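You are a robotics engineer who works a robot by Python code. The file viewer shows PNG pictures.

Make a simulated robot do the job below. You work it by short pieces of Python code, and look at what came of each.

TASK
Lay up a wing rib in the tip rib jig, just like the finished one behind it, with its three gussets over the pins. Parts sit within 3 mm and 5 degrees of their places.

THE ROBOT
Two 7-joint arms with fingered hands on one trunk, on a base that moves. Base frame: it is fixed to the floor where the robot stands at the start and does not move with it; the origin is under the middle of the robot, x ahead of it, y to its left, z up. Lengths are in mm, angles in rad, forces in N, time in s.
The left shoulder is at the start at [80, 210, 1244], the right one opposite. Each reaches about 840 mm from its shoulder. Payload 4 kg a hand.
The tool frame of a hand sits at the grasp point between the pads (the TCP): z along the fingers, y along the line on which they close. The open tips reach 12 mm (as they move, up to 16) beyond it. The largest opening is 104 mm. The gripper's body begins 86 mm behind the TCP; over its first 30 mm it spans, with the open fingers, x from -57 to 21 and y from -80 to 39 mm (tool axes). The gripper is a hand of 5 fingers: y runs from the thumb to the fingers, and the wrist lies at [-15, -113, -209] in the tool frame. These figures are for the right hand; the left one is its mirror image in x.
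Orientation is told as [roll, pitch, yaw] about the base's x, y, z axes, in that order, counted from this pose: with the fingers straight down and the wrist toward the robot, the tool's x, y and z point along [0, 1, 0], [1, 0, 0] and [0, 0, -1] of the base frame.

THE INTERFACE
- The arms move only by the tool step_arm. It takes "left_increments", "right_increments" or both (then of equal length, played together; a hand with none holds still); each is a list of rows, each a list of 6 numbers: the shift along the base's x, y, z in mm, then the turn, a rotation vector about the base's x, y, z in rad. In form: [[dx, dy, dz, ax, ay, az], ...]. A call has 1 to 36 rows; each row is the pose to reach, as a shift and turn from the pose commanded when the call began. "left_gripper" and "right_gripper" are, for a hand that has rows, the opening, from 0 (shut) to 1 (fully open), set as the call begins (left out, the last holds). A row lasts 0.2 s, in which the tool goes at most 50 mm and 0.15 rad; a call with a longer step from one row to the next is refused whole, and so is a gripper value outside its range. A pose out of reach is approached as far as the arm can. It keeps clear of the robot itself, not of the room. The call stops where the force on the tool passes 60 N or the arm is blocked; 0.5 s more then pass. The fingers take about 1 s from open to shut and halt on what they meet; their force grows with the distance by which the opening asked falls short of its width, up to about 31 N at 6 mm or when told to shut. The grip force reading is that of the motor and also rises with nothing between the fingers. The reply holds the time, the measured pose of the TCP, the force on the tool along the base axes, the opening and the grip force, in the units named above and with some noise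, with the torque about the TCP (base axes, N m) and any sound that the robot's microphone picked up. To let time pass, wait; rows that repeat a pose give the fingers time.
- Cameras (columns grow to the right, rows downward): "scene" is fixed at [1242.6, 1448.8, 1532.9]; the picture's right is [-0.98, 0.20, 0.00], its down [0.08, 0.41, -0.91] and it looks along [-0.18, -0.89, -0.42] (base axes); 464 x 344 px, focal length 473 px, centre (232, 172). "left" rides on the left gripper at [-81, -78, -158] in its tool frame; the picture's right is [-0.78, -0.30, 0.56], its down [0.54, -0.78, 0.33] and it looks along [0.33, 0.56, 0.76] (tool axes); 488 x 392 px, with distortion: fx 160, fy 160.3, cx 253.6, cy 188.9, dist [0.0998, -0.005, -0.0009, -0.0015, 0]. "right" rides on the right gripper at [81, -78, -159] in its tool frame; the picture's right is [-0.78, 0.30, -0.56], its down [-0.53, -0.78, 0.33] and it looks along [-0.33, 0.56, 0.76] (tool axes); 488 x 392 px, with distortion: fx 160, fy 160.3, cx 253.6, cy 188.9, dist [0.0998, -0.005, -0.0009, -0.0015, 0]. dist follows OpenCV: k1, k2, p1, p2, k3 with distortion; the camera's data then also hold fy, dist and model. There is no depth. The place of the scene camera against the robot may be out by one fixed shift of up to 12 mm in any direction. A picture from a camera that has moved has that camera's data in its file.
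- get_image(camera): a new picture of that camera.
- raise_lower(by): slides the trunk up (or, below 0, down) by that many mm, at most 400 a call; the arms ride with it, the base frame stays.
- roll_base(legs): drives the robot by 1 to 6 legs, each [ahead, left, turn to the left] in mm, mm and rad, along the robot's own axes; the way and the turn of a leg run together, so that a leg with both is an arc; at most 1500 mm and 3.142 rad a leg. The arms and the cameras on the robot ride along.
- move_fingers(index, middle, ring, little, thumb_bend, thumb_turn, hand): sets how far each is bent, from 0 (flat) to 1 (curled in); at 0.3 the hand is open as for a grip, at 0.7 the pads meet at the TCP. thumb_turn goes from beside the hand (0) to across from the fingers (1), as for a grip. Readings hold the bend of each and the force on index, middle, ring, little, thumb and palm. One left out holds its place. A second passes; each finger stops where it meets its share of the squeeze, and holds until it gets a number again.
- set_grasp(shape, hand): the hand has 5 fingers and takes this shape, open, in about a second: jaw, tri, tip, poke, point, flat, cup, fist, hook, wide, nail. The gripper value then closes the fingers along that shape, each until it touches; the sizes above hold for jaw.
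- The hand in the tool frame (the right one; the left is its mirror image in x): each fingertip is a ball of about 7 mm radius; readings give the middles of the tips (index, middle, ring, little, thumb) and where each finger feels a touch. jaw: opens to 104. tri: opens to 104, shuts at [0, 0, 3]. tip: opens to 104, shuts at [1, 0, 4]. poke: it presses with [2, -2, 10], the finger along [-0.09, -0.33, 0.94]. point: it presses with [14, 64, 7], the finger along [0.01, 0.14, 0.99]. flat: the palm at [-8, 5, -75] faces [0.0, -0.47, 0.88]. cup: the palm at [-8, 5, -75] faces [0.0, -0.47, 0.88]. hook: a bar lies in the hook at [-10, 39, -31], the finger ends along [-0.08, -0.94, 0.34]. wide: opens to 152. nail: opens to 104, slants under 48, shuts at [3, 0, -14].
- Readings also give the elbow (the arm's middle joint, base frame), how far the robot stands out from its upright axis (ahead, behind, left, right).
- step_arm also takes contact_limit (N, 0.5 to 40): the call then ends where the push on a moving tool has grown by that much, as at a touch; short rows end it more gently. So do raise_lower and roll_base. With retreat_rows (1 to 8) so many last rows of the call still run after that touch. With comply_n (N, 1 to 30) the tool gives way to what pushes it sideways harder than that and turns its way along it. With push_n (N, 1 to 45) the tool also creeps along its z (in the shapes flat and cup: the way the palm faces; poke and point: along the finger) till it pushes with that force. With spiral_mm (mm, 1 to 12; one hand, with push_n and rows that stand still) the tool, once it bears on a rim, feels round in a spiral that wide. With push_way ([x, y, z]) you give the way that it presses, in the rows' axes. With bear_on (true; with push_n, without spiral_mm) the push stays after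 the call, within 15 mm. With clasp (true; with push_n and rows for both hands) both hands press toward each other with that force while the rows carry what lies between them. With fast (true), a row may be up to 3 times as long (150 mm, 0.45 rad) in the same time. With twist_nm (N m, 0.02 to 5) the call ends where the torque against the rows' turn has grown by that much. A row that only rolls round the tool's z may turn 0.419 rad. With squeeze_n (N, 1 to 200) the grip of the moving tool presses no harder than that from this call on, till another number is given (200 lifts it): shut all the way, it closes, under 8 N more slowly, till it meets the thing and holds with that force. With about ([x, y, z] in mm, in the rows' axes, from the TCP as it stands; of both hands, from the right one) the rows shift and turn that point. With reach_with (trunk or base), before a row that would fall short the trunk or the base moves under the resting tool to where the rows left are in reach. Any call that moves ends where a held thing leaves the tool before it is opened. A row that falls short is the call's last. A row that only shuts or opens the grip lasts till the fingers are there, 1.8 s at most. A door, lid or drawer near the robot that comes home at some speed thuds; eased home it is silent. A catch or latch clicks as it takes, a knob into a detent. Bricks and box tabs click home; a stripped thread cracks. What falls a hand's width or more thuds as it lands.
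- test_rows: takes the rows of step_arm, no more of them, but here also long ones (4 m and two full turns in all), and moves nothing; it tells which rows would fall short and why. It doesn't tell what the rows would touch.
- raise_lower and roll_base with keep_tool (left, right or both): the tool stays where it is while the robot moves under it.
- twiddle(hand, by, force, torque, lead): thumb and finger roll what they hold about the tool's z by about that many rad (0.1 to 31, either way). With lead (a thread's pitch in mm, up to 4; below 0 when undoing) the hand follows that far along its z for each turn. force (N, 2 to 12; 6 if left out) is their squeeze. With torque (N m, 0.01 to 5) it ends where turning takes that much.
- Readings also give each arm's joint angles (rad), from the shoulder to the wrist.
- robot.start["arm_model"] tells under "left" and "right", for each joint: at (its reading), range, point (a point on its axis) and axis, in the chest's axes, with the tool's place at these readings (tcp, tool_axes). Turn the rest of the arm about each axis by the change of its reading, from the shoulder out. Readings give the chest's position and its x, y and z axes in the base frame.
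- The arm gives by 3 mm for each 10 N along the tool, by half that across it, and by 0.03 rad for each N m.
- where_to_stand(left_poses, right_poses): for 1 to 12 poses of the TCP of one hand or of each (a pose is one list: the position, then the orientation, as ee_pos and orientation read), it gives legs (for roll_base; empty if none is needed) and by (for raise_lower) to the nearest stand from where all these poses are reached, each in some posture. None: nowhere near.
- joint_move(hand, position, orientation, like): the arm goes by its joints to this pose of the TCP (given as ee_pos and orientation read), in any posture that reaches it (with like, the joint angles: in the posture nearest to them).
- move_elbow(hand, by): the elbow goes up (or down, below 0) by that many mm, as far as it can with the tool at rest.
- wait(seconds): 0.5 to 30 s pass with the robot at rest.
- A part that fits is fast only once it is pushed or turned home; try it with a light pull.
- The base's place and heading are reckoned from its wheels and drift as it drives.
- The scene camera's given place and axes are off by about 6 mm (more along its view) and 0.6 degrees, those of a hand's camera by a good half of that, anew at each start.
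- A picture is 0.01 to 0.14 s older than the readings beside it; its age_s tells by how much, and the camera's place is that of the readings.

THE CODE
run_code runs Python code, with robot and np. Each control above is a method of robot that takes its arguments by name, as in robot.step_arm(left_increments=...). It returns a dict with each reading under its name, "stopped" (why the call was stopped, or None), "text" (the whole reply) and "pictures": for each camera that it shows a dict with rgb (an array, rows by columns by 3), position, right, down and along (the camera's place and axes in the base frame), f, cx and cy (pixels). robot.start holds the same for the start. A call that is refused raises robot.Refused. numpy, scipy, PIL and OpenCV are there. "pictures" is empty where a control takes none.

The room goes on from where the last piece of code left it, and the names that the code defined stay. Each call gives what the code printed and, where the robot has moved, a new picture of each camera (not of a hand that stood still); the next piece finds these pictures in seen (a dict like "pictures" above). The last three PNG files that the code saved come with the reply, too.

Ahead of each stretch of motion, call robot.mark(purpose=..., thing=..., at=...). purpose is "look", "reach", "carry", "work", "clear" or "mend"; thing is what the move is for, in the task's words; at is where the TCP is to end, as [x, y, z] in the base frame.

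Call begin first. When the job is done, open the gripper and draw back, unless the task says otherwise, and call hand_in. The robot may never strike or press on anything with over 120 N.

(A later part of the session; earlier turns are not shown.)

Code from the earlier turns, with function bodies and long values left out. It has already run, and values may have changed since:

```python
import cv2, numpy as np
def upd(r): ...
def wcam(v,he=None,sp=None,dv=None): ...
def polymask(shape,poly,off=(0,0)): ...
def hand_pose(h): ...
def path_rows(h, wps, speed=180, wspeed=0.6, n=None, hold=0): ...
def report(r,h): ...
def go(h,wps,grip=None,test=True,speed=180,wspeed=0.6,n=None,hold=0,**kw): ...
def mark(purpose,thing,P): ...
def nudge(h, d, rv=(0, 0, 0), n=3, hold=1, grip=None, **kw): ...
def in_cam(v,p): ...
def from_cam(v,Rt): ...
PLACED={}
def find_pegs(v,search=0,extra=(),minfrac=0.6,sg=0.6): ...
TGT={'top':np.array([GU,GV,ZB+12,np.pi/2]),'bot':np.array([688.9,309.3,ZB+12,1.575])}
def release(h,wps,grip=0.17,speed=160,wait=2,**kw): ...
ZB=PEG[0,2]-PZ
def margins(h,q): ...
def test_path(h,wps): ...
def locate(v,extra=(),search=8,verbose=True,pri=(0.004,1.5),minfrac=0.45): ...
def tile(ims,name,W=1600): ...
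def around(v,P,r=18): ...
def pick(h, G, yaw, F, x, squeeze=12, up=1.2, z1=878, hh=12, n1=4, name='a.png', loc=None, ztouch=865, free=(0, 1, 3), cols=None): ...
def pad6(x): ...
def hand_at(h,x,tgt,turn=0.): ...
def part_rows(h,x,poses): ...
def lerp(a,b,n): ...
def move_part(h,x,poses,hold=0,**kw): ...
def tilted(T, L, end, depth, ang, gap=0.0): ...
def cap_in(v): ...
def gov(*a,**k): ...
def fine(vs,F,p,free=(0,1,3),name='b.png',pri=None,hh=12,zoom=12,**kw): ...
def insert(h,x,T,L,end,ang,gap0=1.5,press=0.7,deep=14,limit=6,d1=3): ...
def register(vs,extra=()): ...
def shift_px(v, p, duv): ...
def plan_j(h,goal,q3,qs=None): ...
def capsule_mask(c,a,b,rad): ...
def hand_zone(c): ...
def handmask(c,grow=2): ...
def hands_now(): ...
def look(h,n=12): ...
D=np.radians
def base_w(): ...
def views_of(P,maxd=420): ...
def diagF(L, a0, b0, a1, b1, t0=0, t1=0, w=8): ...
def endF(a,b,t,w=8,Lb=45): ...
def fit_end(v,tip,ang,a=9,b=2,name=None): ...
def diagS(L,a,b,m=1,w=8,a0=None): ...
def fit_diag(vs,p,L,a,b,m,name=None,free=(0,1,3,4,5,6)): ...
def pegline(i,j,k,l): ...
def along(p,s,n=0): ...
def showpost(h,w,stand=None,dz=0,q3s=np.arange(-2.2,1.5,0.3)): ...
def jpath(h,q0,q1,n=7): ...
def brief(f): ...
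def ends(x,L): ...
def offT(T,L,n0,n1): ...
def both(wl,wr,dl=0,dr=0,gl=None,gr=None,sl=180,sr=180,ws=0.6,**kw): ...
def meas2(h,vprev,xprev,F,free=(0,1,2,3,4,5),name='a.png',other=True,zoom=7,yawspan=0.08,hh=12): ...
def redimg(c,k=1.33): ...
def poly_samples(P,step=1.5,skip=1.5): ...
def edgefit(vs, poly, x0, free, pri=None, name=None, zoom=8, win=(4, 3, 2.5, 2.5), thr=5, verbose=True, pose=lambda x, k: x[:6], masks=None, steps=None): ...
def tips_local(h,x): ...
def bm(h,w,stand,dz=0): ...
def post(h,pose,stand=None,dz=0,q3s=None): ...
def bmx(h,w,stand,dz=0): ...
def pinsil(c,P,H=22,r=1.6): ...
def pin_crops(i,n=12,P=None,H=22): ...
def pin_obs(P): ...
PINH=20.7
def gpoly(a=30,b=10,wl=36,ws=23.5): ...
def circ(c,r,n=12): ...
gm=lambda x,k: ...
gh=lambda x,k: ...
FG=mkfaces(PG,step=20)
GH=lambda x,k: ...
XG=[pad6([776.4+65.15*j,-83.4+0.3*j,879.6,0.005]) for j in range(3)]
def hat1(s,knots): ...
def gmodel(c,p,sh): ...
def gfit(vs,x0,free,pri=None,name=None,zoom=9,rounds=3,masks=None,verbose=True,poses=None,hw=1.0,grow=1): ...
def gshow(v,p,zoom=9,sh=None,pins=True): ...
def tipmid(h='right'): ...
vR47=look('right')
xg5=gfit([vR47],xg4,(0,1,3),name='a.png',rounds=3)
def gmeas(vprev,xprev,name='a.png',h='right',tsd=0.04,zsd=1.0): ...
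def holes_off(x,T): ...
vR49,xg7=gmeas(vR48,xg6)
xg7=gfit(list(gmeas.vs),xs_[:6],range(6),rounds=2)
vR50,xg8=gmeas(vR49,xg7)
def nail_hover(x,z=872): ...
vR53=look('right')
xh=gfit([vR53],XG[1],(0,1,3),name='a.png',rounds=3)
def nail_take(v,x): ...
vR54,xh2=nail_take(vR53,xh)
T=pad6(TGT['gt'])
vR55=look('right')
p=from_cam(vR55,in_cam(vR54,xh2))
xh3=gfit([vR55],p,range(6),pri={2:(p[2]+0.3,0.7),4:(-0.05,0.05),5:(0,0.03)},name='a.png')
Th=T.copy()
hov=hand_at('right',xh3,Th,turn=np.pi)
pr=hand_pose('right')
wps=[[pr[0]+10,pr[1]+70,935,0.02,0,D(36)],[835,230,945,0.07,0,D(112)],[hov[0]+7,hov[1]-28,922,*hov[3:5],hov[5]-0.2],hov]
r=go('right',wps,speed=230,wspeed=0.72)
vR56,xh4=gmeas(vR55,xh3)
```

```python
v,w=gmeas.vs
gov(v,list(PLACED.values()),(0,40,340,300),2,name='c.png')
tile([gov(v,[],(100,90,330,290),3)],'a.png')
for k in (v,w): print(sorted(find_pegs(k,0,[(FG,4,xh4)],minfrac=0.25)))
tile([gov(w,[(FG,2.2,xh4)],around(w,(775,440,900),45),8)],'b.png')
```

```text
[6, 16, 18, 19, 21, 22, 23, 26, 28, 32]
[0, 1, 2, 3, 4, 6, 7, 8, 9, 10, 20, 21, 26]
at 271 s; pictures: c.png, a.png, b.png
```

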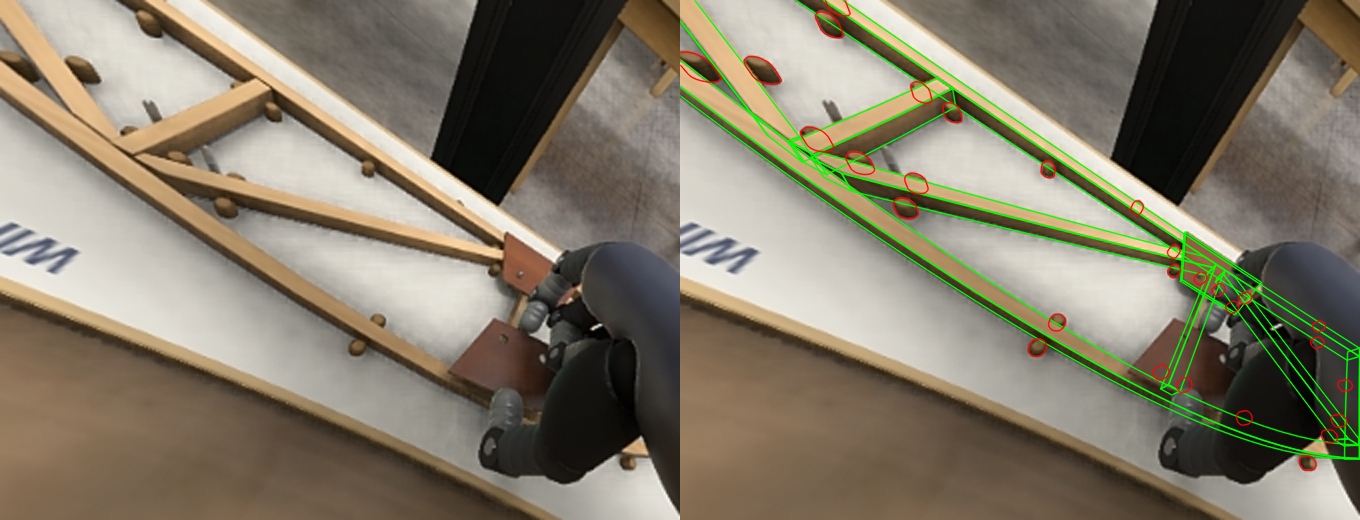

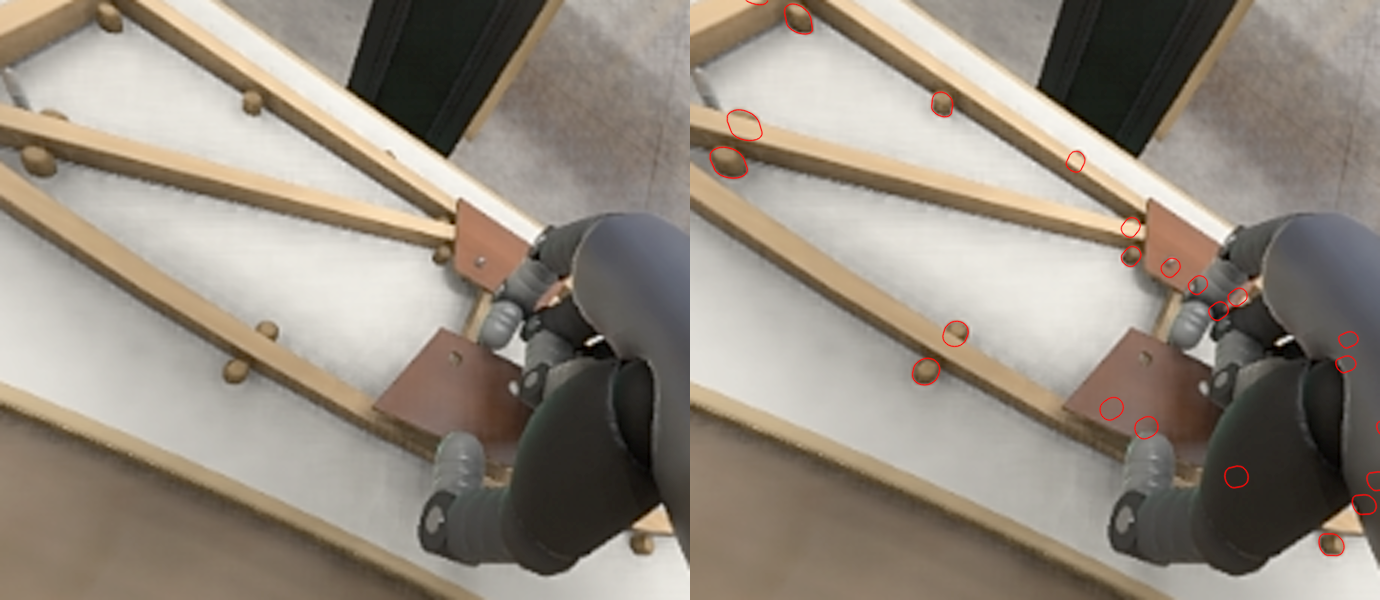

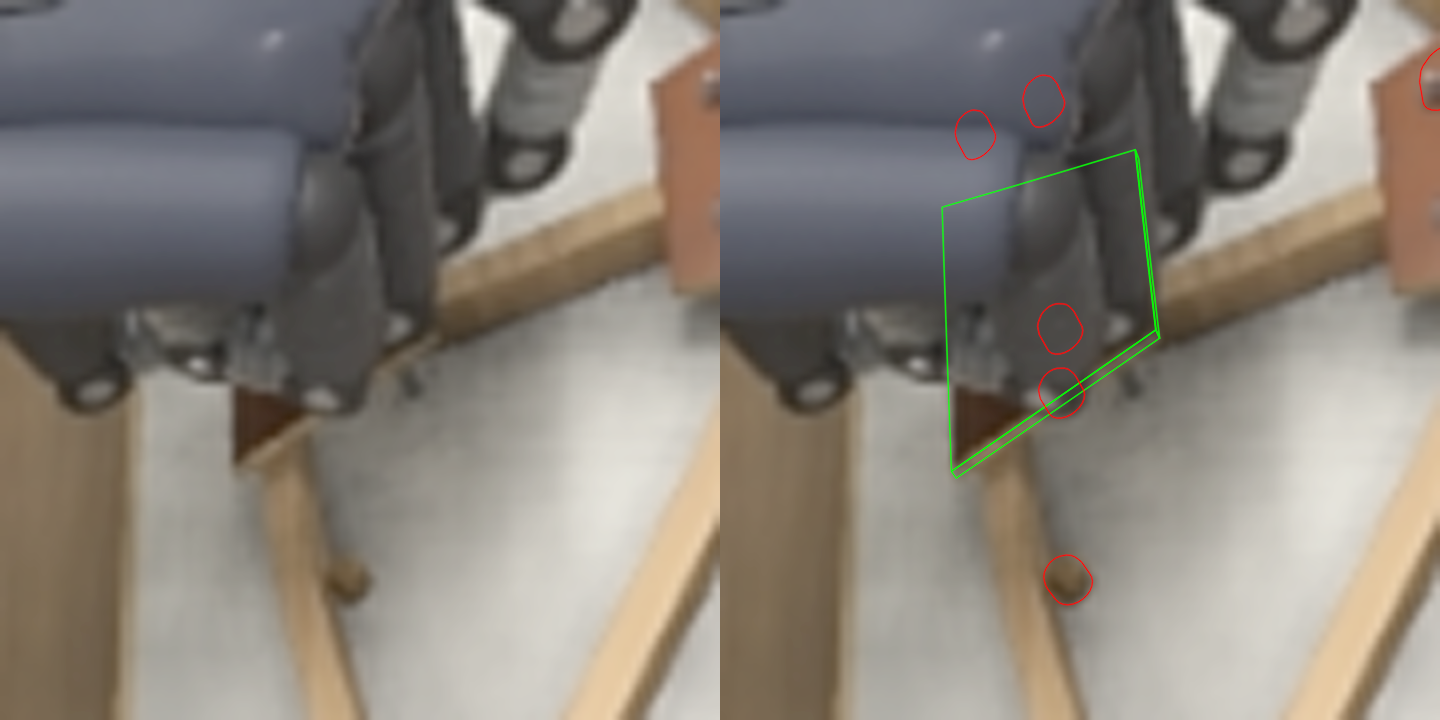

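```python
def in_tool(v,x,loc=(-10,0,0)):
    R_,t_=in_cam(v,x); c=v['cam']; Pc=t_+R_@np.array(loc,float)
    Rt=np.array([[-0.78,0.30,-0.56],[-0.53,-0.78,0.33],[-0.33,0.56,0.76]]); return np.round(Rt.T@Pc+[81,-78,-159],2),round(float(np.linalg.norm(Pc)),2)
for nm,(a,b) in dict(g5=(vR47,xg5),g7=(vR49,xg7),g8=(vR50,xg8),h2=(vR54,xh2),h3=(vR55,xh3),h4=(vR56,xh4)).items(): print(nm,in_tool(a,b))
for k in (v,w): locate(k,[(FG,4,xh4)],search=0,minfrac=0.25)
def keepmask(box,s,polys):
    m=np.zeros((392,488),np.uint8)
    for q in polys: m|=polymask(m.shape,(np.array(q,float)+.5)/s-.5+np.array(box[:2]))
    return 1-m
box=around(w,(775,440,900),45); mk=keepmask(box,8,[[(205,395),(290,408),(330,432),(300,480),(230,505),(200,470)],[(372,368),(428,335),(445,350),(385,392)]])
x1=gfit([v],xh4,range(6)); holes_off(x1,T); print(in_tool(v,x1))
hm0=handmask
handmask=lambda c,grow=2:(hm0(c,grow) if c.get('hand')=='right' else np.zeros((392,488),bool))
x2=gfit([v,w],xh4,range(6),masks=[None,mk],name='a.png',zoom=12); holes_off(x2,T); print(in_tool(v,x2))
handmask=hm0
```

```text
g5 (array([ -3.58,  -2.2 , -11.9 ]), 186.25)
g7 (array([ -2.7 ,  -2.52, -12.22]), 185.46)
g8 (array([ -2.51,  -2.54, -12.05]), 185.5)
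h2 (array([ -4.74,  -3.2 , -12.5 ]), 185.91)
h3 (array([ -3.68,  -3.48, -12.77]), 185.09)
h4 (array([ -4.65,  -3.08, -11.71]), 186.54)
locate right [6, 16, 18, 19, 21, 22, 23, 26, 28, 32] rms 0.11 [-2.   1.2  0.8] [ 1.1  2.7 -1. ]
locate left [0, 1, 2, 3, 4, 6, 7, 8, 9, 10, 20, 21, 26] rms 0.07 [-1.8  0.5  1.7] [-0.6  0.  -0.2]
gfit [768.9978, 426.8927, 909.3879, -3.069, -0.0237, -0.0664] sd [0.319, 0.187, 0.62, 0.004, 0.012, 0.017] rms [9.4]
holes off [[-2.25, 5.08], [-2.89, 5.03]] underside over pin tips [2.4 3.1]
(array([-5.61, -2.25, -9.44]), 189.12)
gfit [769.8554, 426.3287, 911.0665, -3.0725, -0.056, -0.0066] sd [0.138, 0.09, 0.258, 0.004, 0.01, 0.008] rms [10.1, 6.6]
holes off [[-1.3, 4.61], [-1.87, 4.53]] underside over pin tips [3.7 5.2]
(array([ -4.65,  -3.08, -11.6 ]), 186.63)
at 271 s; pictures: a.png
```

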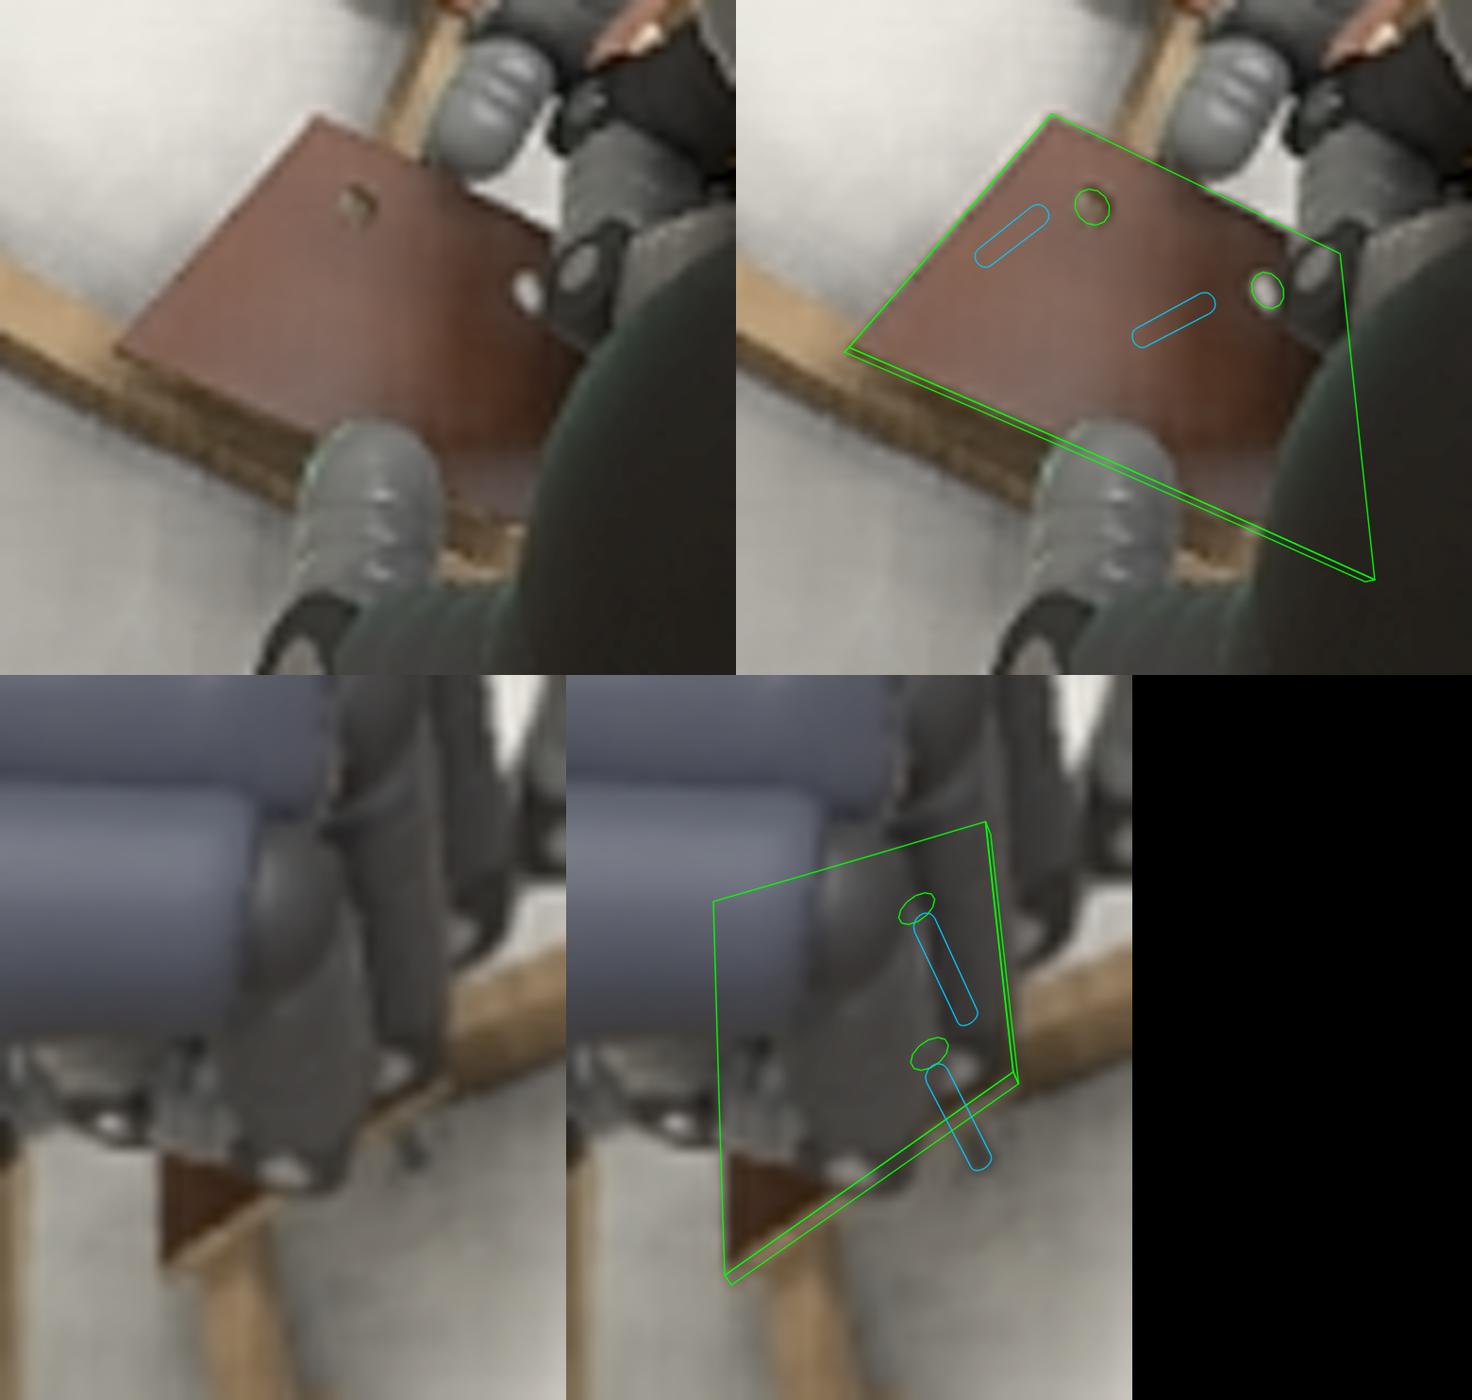

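```python
def unw(x,T): x=np.array(x,float); x[3]+=2*np.pi*np.round((T[3]-x[3])/(2*np.pi)); return x
def gmeas(vprev,xprev,T,name='a.png',tsd=0.04,zsd=0.6):
    v=look('right'); w=look('left'); g=in_cam(vprev,xprev); p=from_cam(v,g)
    for k in (v,w): locate(k,[(FG,4,p)],search=3,minfrac=0.3)
    p=unw(from_cam(v,g),T); print('pred',np.round(p,4))
    x=gfit([v,w],p,range(6),pri={2:(p[2],zsd),4:(p[4],tsd),5:(p[5],tsd)},name=name,zoom=12,rounds=2); gmeas.vs=(v,w); holes_off(x,T); print(in_tool(v,x)); return v,x
xh4=unw(x2,T); xh4[:3]+=0.4*(wcam(v)['position']-xh4[:3])/186
pre=T.copy(); pre[2]=ZB+PINH+2.2+2.5; pre[4]=-0.025
r=move_part('right',xh4,lerp(xh4,pre,2),hold=1)
vR57,xh5=gmeas(vR56,xh4,T)
```

```text
right t 271.6 stop None pose [781.9 416.9 895.5] [ 10.2   -0.23 181.62] F [0.4, 0.2, -0.3] open 33.5 grip 4.4 ff [5.4, 0.0, 0.0, 0.0, 5.1, 0.1] elbow [ 743.  215. 1171.] chest z 1244.7
   tips [[1.9, 24.3, -13.2], [-8.0, -2.0, -57.1], [-25.2, -5.4, -62.8], [-36.7, -5.7, -69.9], [0.4, -25.9, -14.1]] q [-0.534, 1.309, -1.564, 0.405, 1.885, -1.855, -2.152]
   >> right joints allow a turn about the tool's z of: [4.887, -0.349]
[[-1.8, 18.4, -8.0], None, None, None, [-3.0, -20.9, -6.9]] [0.04, 0.01, 0.0]
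locate right [18, 19, 21, 22, 26, 28, 32] rms 0.07 [-1.   2.7  0.7] [ 0.1  1.3 -0.8]
locate left [0, 1, 2, 3, 4, 6, 7, 8, 9, 20, 21, 26] rms 0.07 [-1.7  0.4  1.7] [-0.6 -0.  -0.2]
pred [772.1056 421.5902 908.9988   3.1933  -0.022   -0.0038]
gfit [772.18, 421.7193, 909.0366, 3.1925, -0.0229, -0.0117] sd [0.138, 0.087, 0.24, 0.004, 0.009, 0.009] rms [10.9, 9.5]
holes off [[0.77, -0.11], [0.69, -0.12]] underside over pin tips [2.1 2.7]
(array([ -4.59,  -3.34, -11.9 ]), 186.26)
at 272 s; pictures: scene, right, a.png
```

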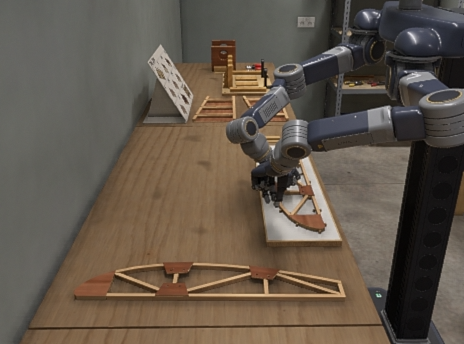

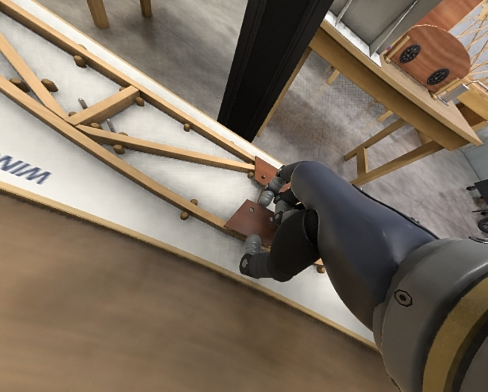

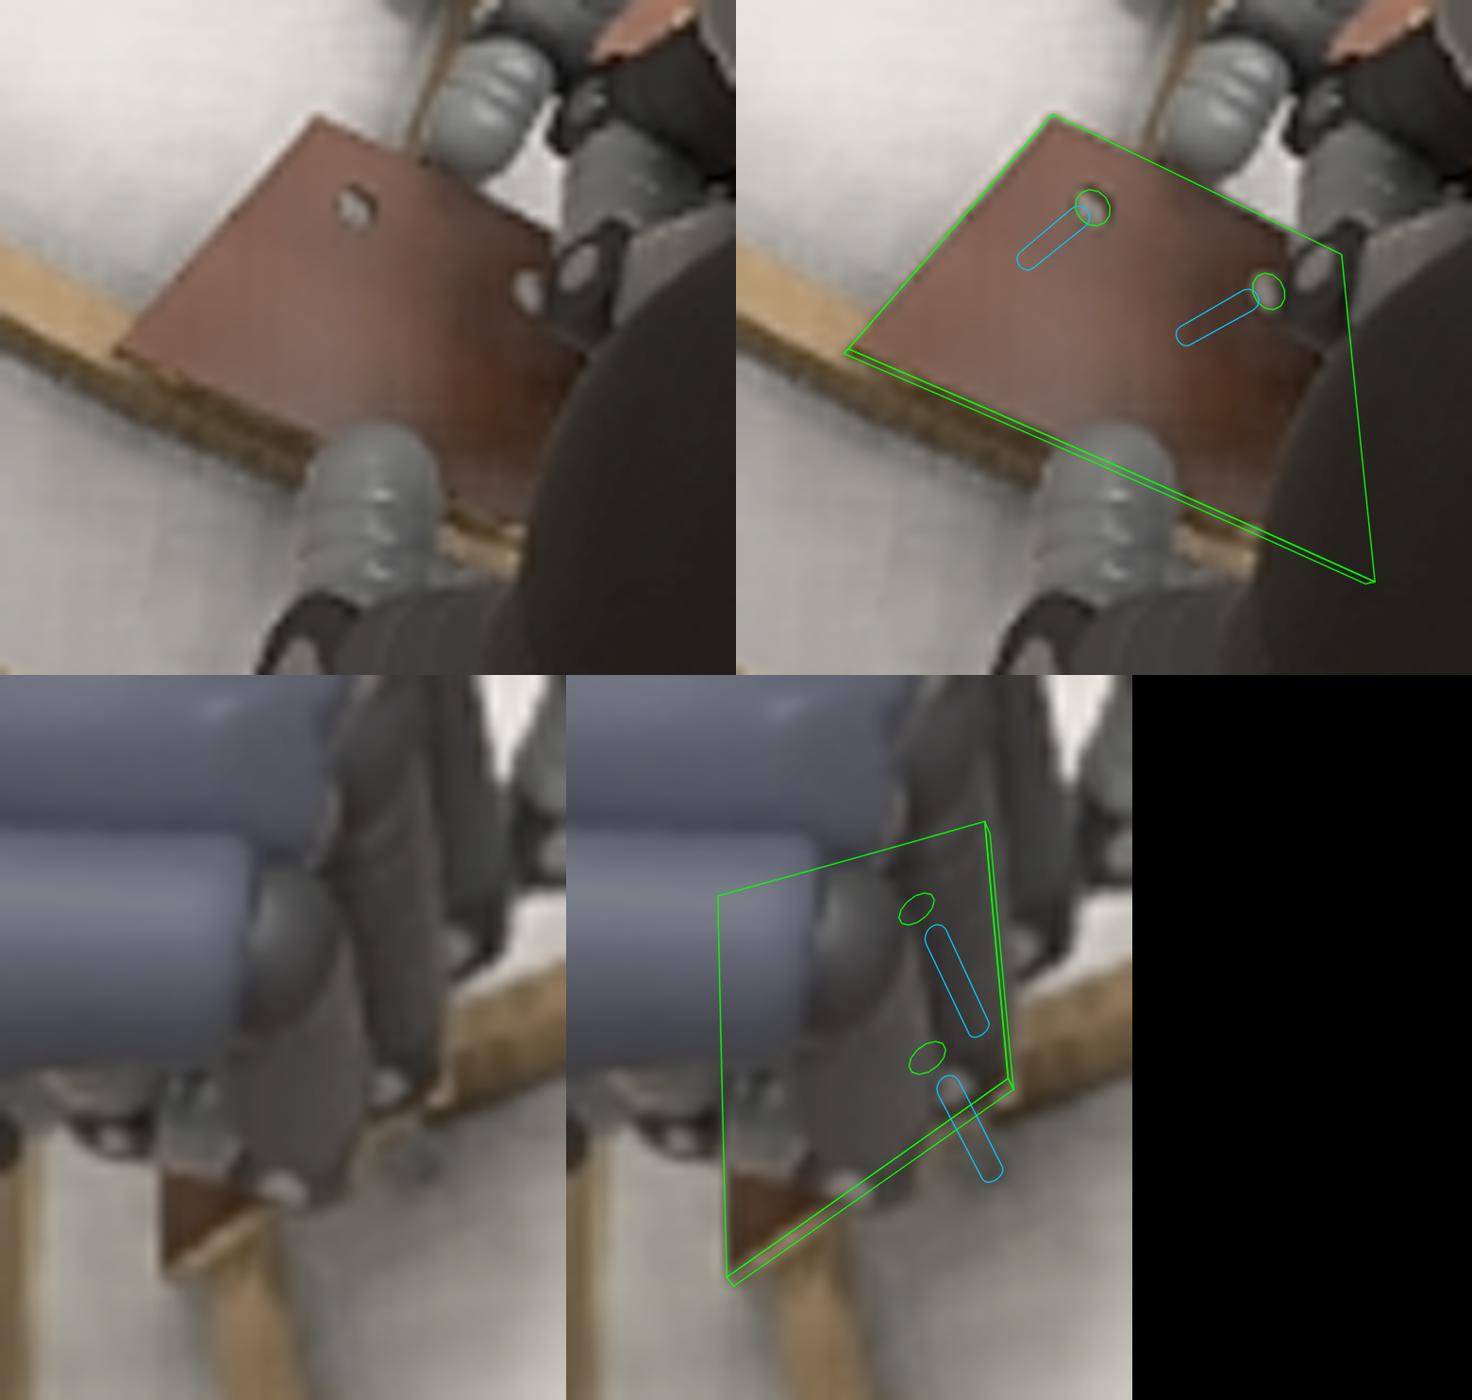

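```python
a=T.copy(); a[:2]+=0.35*(xh5[:2]-T[:2]); a[2]=xh5[2]-1.0; a[4:]=xh5[4:]; b=a.copy(); b[2]=ZB+PINH-2.2
r=move_part('right',xh5,[a]+lerp(a,b,5),contact_limit=1.5)
vR58,xh6=gmeas(vR57,xh5,T)
```

```text
right t 273.3 stop stopped in row 6 (right hand): the force on the tool changed by as much as was asked; the commanded pose now lies on the row's line, as far along as the tool got pose [781.6 415.8 889.5] [ 10.14  -0.29 181.45] F [1.2, 1.2, -0.2] open 33.8 grip 5.5 ff [5.3, 0.1, 0.0, 0.0, 6.1, 0.1] elbow [ 745.  213. 1162.] chest z 1244.7
   tips [[1.4, 23.8, -14.1], [-8.0, -2.0, -57.1], [-25.2, -5.4, -62.8], [-36.7, -5.7, -69.9], [0.4, -25.9, -14.1]] q [-0.532, 1.299, -1.562, 0.408, 1.878, -1.843, -2.154]
   >> right joints allow a turn about the tool's z of: [4.712, -0.349]
   >> stopped in row 6 (right hand): the force on the tool changed by as much as was asked; the commanded pose now lies on the row's line, as far along as the tool got
[[-2.3, 19.1, -7.4], None, None, None, [-2.8, -21.2, -7.1]] [-0.02, -0.01, 0.0]
locate right [18, 19, 21, 22, 26, 28, 32] rms 0.06 [-0.5  2.1  1.5] [-0.4  2.1 -1.3]
locate left [0, 1, 2, 3, 4, 6, 7, 8, 9, 20, 21, 26] rms 0.08 [-1.9 -0.2  1.7] [-0.6  0.  -0.1]
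pred [770.8174 420.8474 902.3714   3.1916  -0.0234  -0.0124]
gfit [771.6622, 420.8503, 903.4078, 3.1883, -0.0151, -0.0541] sd [0.149, 0.088, 0.263, 0.004, 0.012, 0.01] rms [10.7, 5.9]
holes off [[0.1, -1.0], [0.14, -1.0]] underside over pin tips [-3.4 -3. ]
(array([ -4.43,  -4.17, -12.51]), 185.37)
at 273 s; pictures: scene, right, a.png
```

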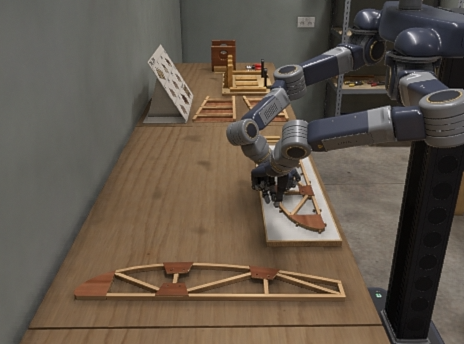

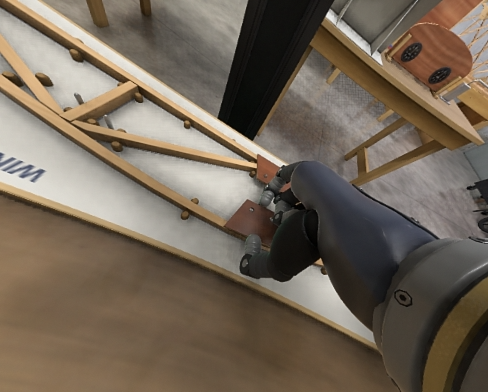

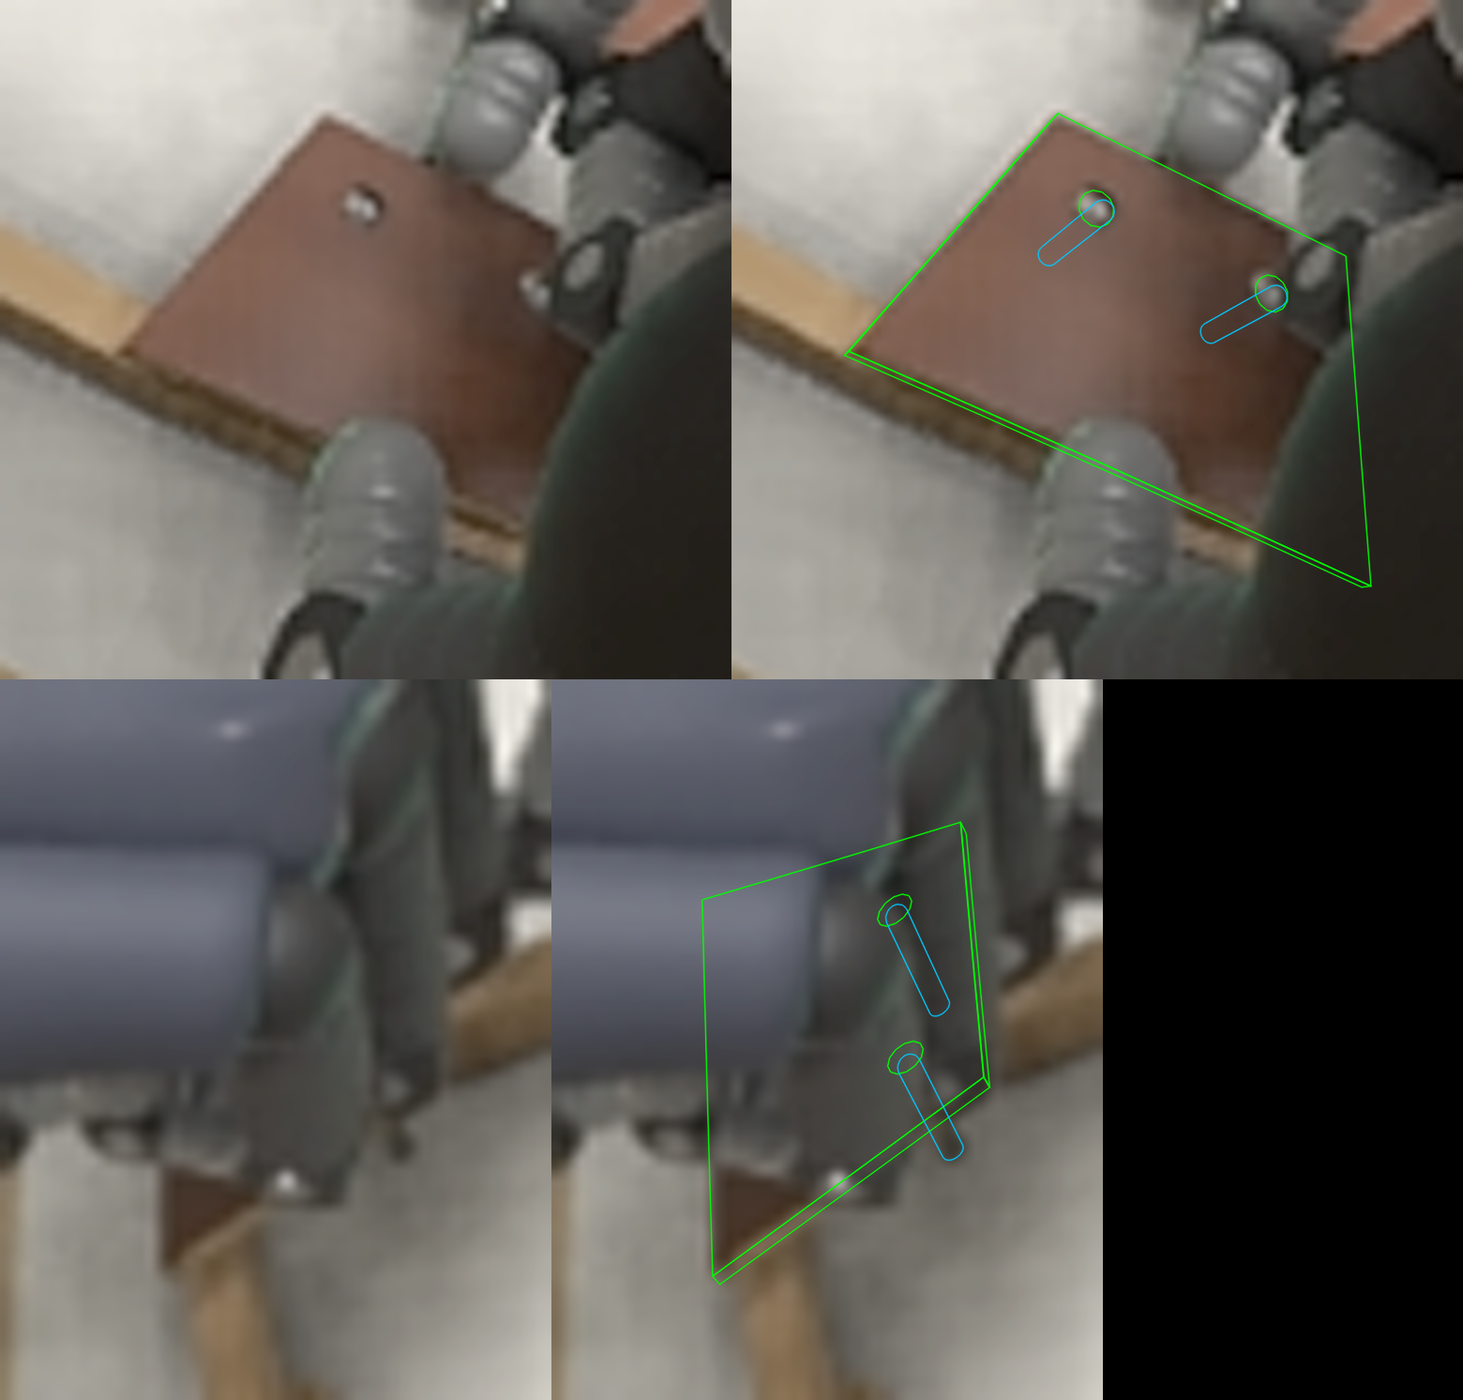

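```python
r=nudge('right',[0.3,1.1,-4.6],n=4,hold=0,contact_limit=2.5); print(r.get('right_touch'))
vR59,xh7=gmeas(vR58,xh6,T)
```

```text
right t 274.5 stop None pose [782.2 417.5 884.7] [ 10.2   -0.29 181.74] F [0.2, -0.3, -0.5] open 34.0 grip 4.9 ff [6.2, 0.0, 0.0, 0.0, 5.7, 0.1] elbow [ 746.  219. 1165.] chest z 1244.7
   tips [[2.2, 23.8, -14.2], [-8.0, -2.0, -57.1], [-25.2, -5.4, -62.8], [-36.7, -5.7, -69.9], [2.4, -25.4, -14.0]] q [-0.55, 1.293, -1.562, 0.377, 1.874, -1.843, -2.171]
   >> right joints allow a turn about the tool's z of: [4.712, -0.349]
[[-1.7, 18.9, -7.9], None, None, None, [-2.0, -21.7, -7.4]]
locate right [18, 19, 21, 22, 26, 28, 32] rms 0.08 [-1.4  2.5  1.1] [-0.4  2.2  0.4]
locate left [0, 1, 2, 3, 4, 6, 7, 8, 9, 20, 21, 26] rms 0.07 [-1.8  0.4  1.8] [-0.6  0.  -0.2]
pred [772.6313 421.7425 899.9054   3.1888  -0.015   -0.0537]
gfit [772.9426, 421.1661, 900.6801, 3.1719, -0.0113, -0.0779] sd [0.233, 0.105, 0.323, 0.003, 0.013, 0.016] rms [9.4, 5.7]
holes off [[1.11, -0.7], [1.59, -0.69]] underside over pin tips [-6.1 -5.8]
(array([ -3.6 ,  -4.45, -12.9 ]), 184.57)
at 274 s; pictures: scene, right, a.png
```

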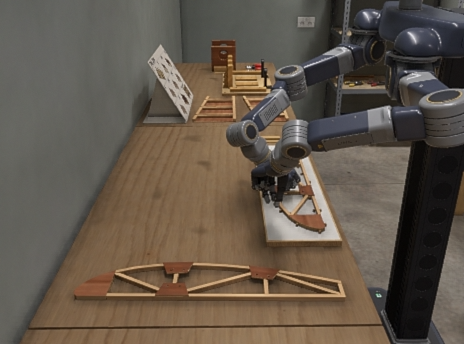

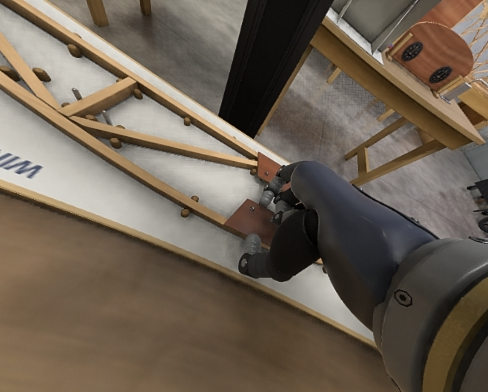

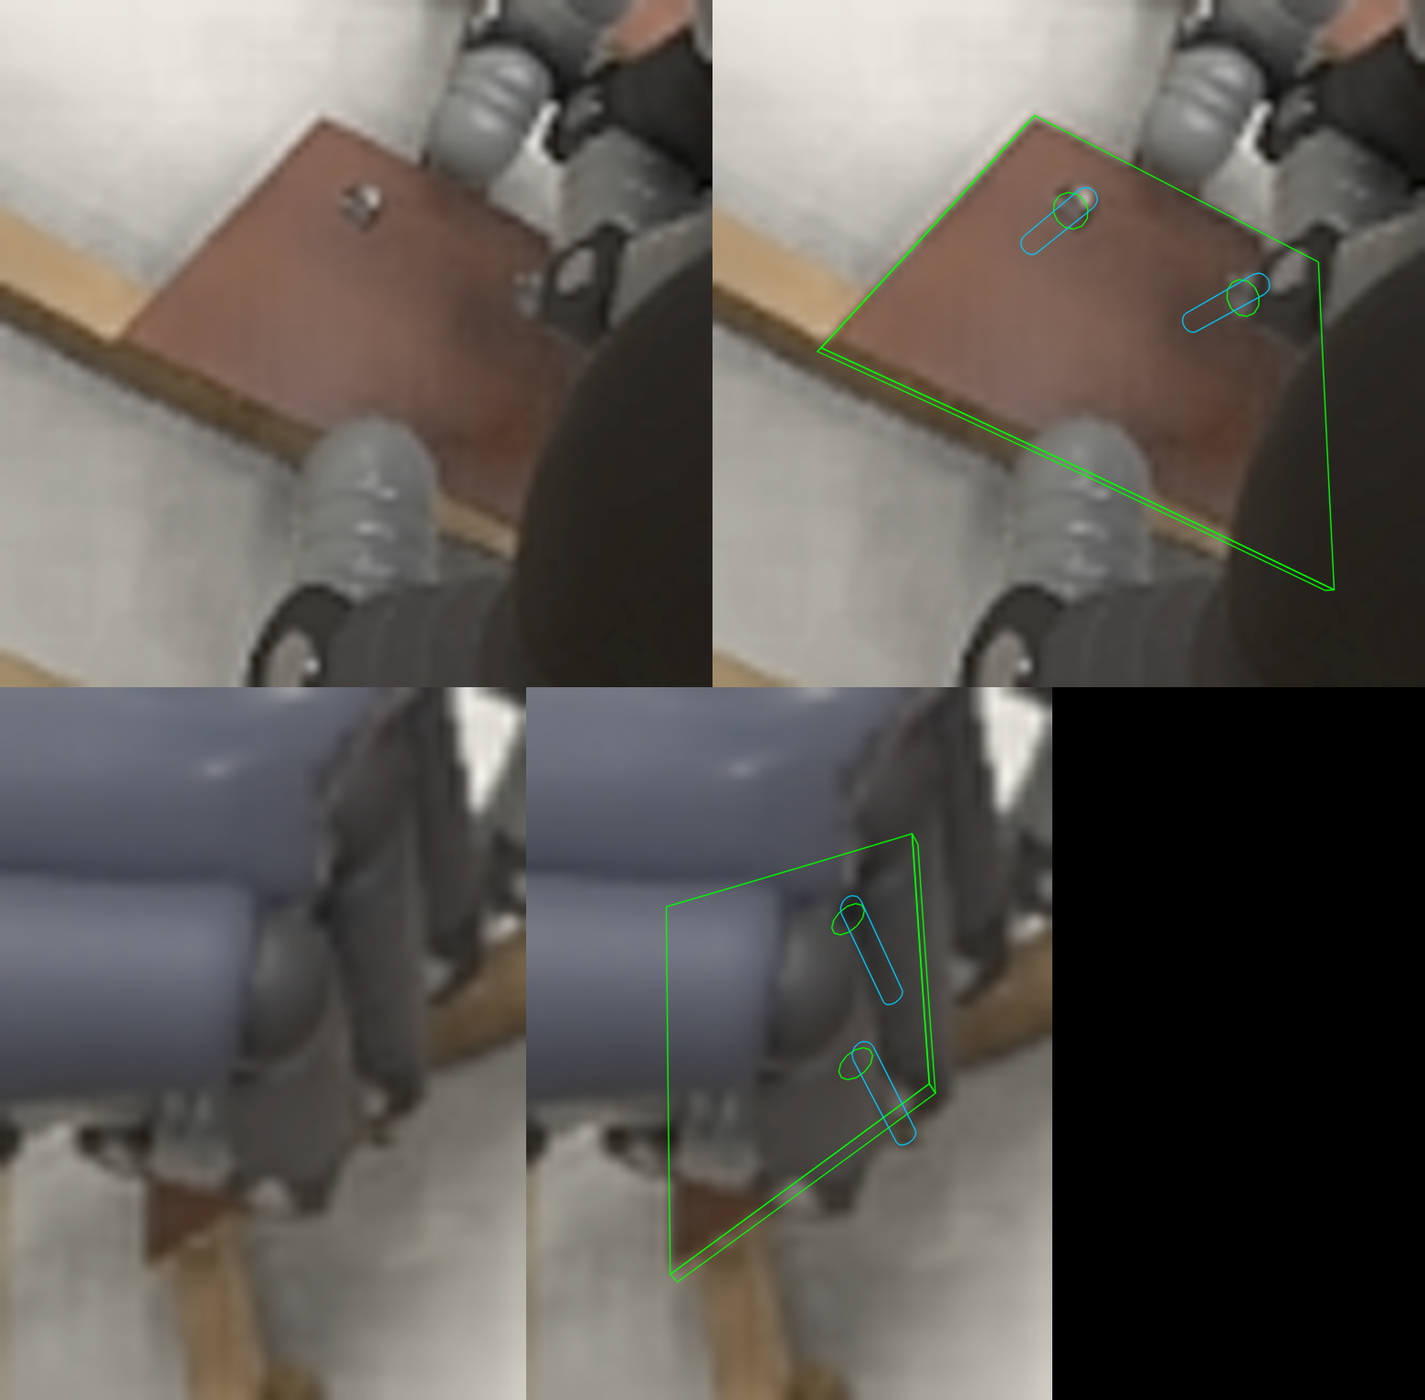

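```python
pr=hand_pose('right'); mark('clear','second gusset',[pr[0],pr[1],914])
r=release('right',[[pr[0],pr[1],914,*pr[3:]]],grip=0.45,speed=110,wait=3)
vR60=look('right'); vL52=look('left')
for k in (vR60,vL52): locate(k,[(FG,4,T)],search=3,minfrac=0.3)
xgtF=gfit([vR60,vL52],T,range(6),name='a.png',zoom=12); print(xgtF-T); holes_off(xgtF,T)
```

```text
right t 276.6 stop None pose [780.5 415.5 917.4] [ 10.2   -0.17 181.74] F [0.2, -0.5, -0.5] open 44.6 grip 0.0 ff [0.1, 0.0, 0.0, 0.1, 0.0, 0.0] elbow [ 750.  210. 1179.] chest z 1244.7
   tips [[0.4, 29.9, -14.5], [-7.1, -4.3, -46.7], [-25.3, -7.5, -56.0], [-36.5, -8.1, -61.9], [0.5, -31.1, -13.6]] q [-0.496, 1.337, -1.532, 0.485, 1.874, -1.88, -2.094]
   >> right joints allow a turn about the tool's z of: [5.061, -0.349]
locate right [6, 16, 18, 19, 21, 22, 26, 28, 32] rms 0.10 [-1.5  0.9  1.7] [ 0.1  1.1 -0.8]
locate left [0, 1, 2, 3, 4, 6, 7, 8, 9, 20, 21, 26] rms 0.06 [-1.8  1.   1.7] [-0.6  0.  -0.4]
gfit [771.8157, 421.7654, 898.7139, 3.1674, 0.0029, -0.0107] sd [0.07, 0.074, 0.14, 0.003, 0.007, 0.01] rms [10.2, 5.7]
[ 0.3957 -0.1146  0.9741 -0.022   0.0029 -0.0107]
holes off [[0.08, -0.13], [0.67, -0.11]] underside over pin tips [-7.9 -8. ]
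at 277 s; pictures: scene, right, a.png
```

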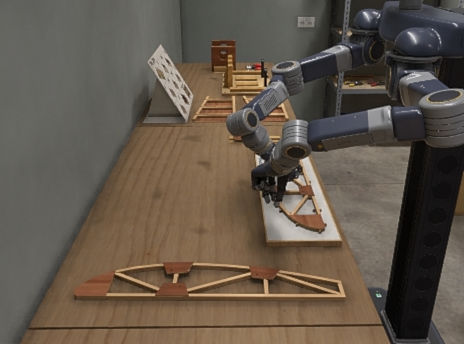

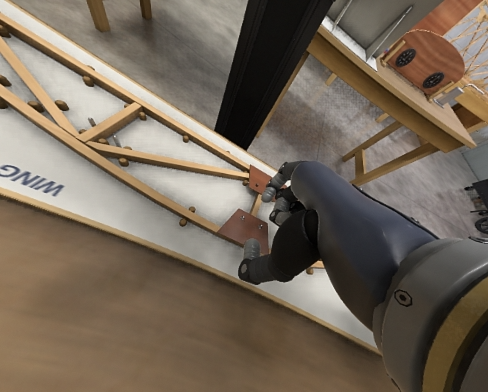

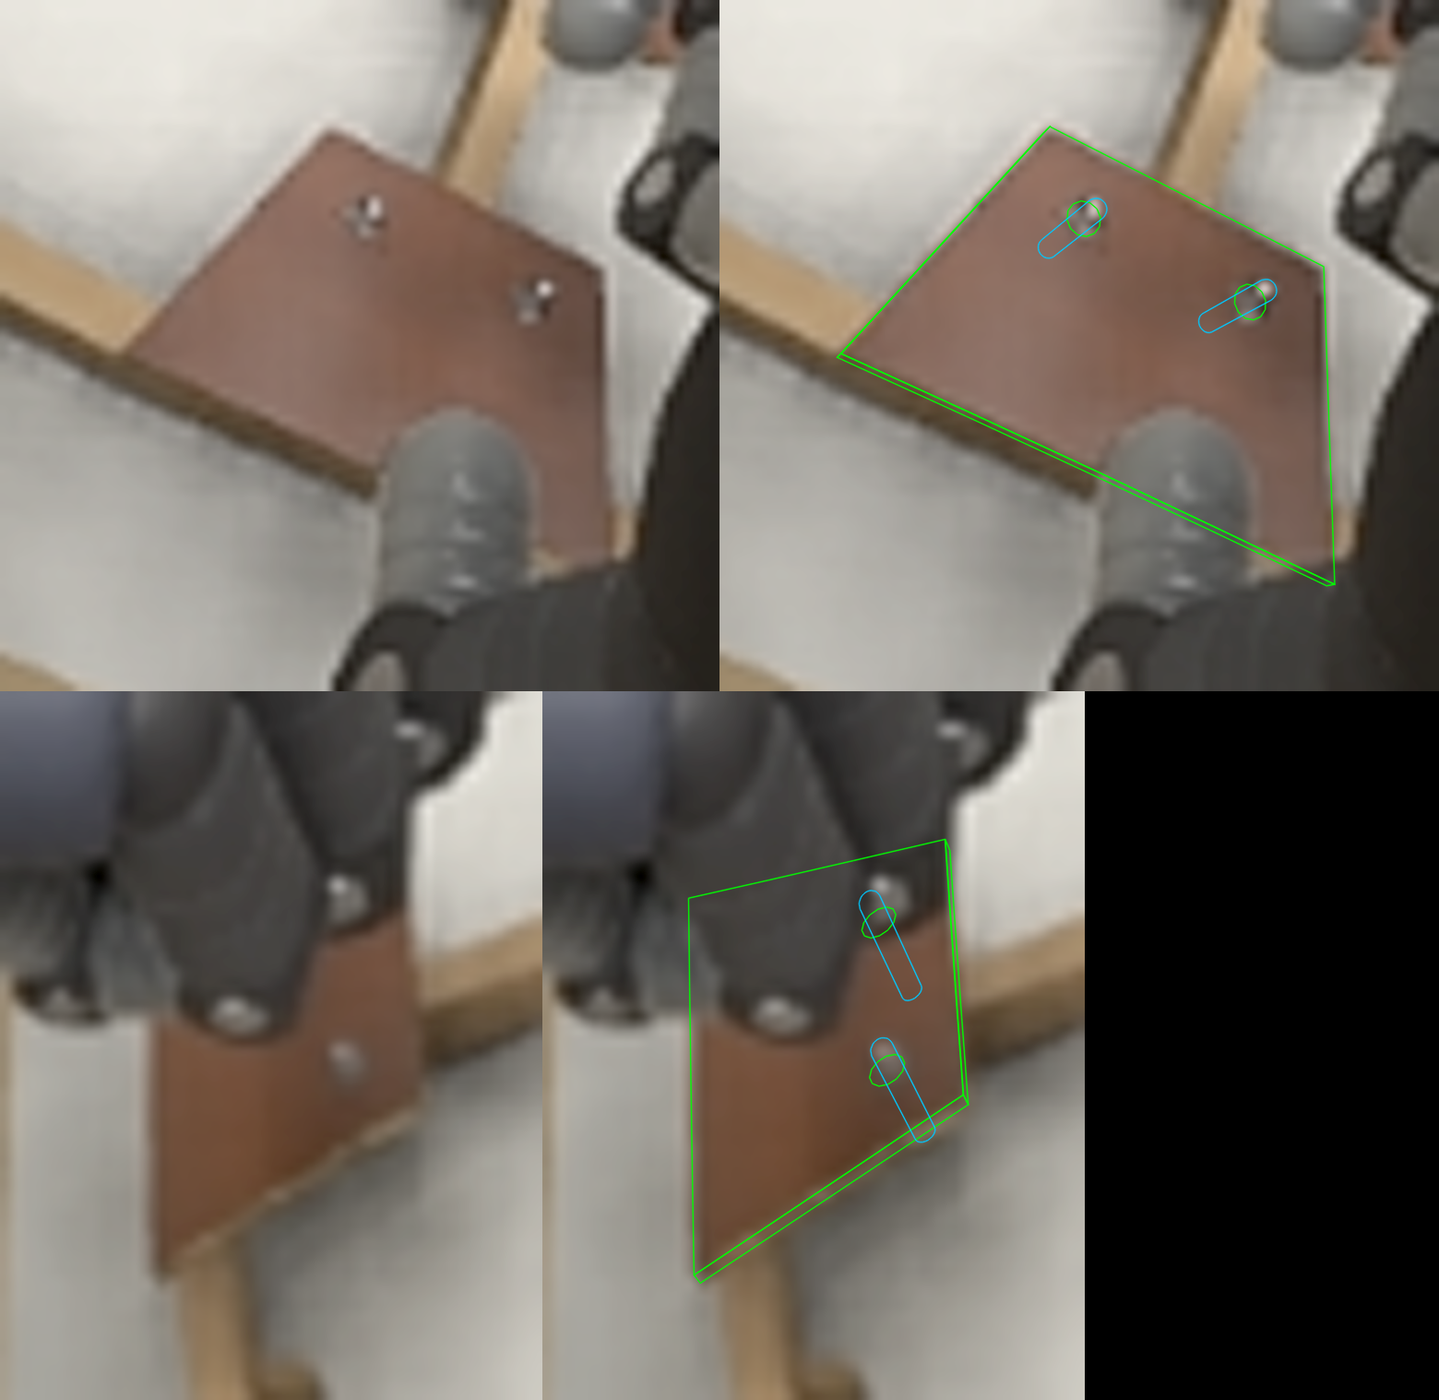

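```python
PLACED['gt']=(FG,2.2,TGT['gt'])
hv=nail_hover(XG[2],873.5); hv[0]+=1; pr=hand_pose('right')
wps=[[pr[0]+15,pr[1]-50,935,0.12,0,D(158)],[860,150,945,0.04,0,D(78)],[hv[0]-3,hv[1]+16,903,0,0,hv[5]+0.12],hv]
print(len(path_rows('right',wps,240,0.72)[0]))
mark('reach','third gusset',[hv[0],hv[1],866])
r=go('right',wps,speed=240,wspeed=0.72)
vR61=look('right'); xk=gfit([vR61],XG[2],(0,1,3),name='a.png',rounds=3)
```

```text
34
right t 284.3 stop None pose [897.4 -80.3 870.3] [ 0.17 -0.23  0.4 ] F [0.8, 0.1, -0.7] open 44.6 grip 0.0 ff [0.0, 0.0, 0.0, 0.0, 0.0, 0.1] elbow [ 499. -179. 1101.] chest z 1244.7
   tips [[0.4, 29.9, -14.5], [-7.1, -4.3, -46.7], [-25.2, -7.4, -54.9], [-36.3, -9.3, -61.0], [0.5, -31.1, -13.6]] q [1.449, 1.054, -1.693, 1.585, 0.902, -0.834, 0.25]
   >> right joints allow a turn about the tool's z of: [2.967, -2.793]
gfit [905.8901, -83.0505, 879.4, 0.0077, 0.0, 0.0] sd [0.116, 0.155, 0.005] rms [6.7]
at 284 s; pictures: scene, right, a.png
```

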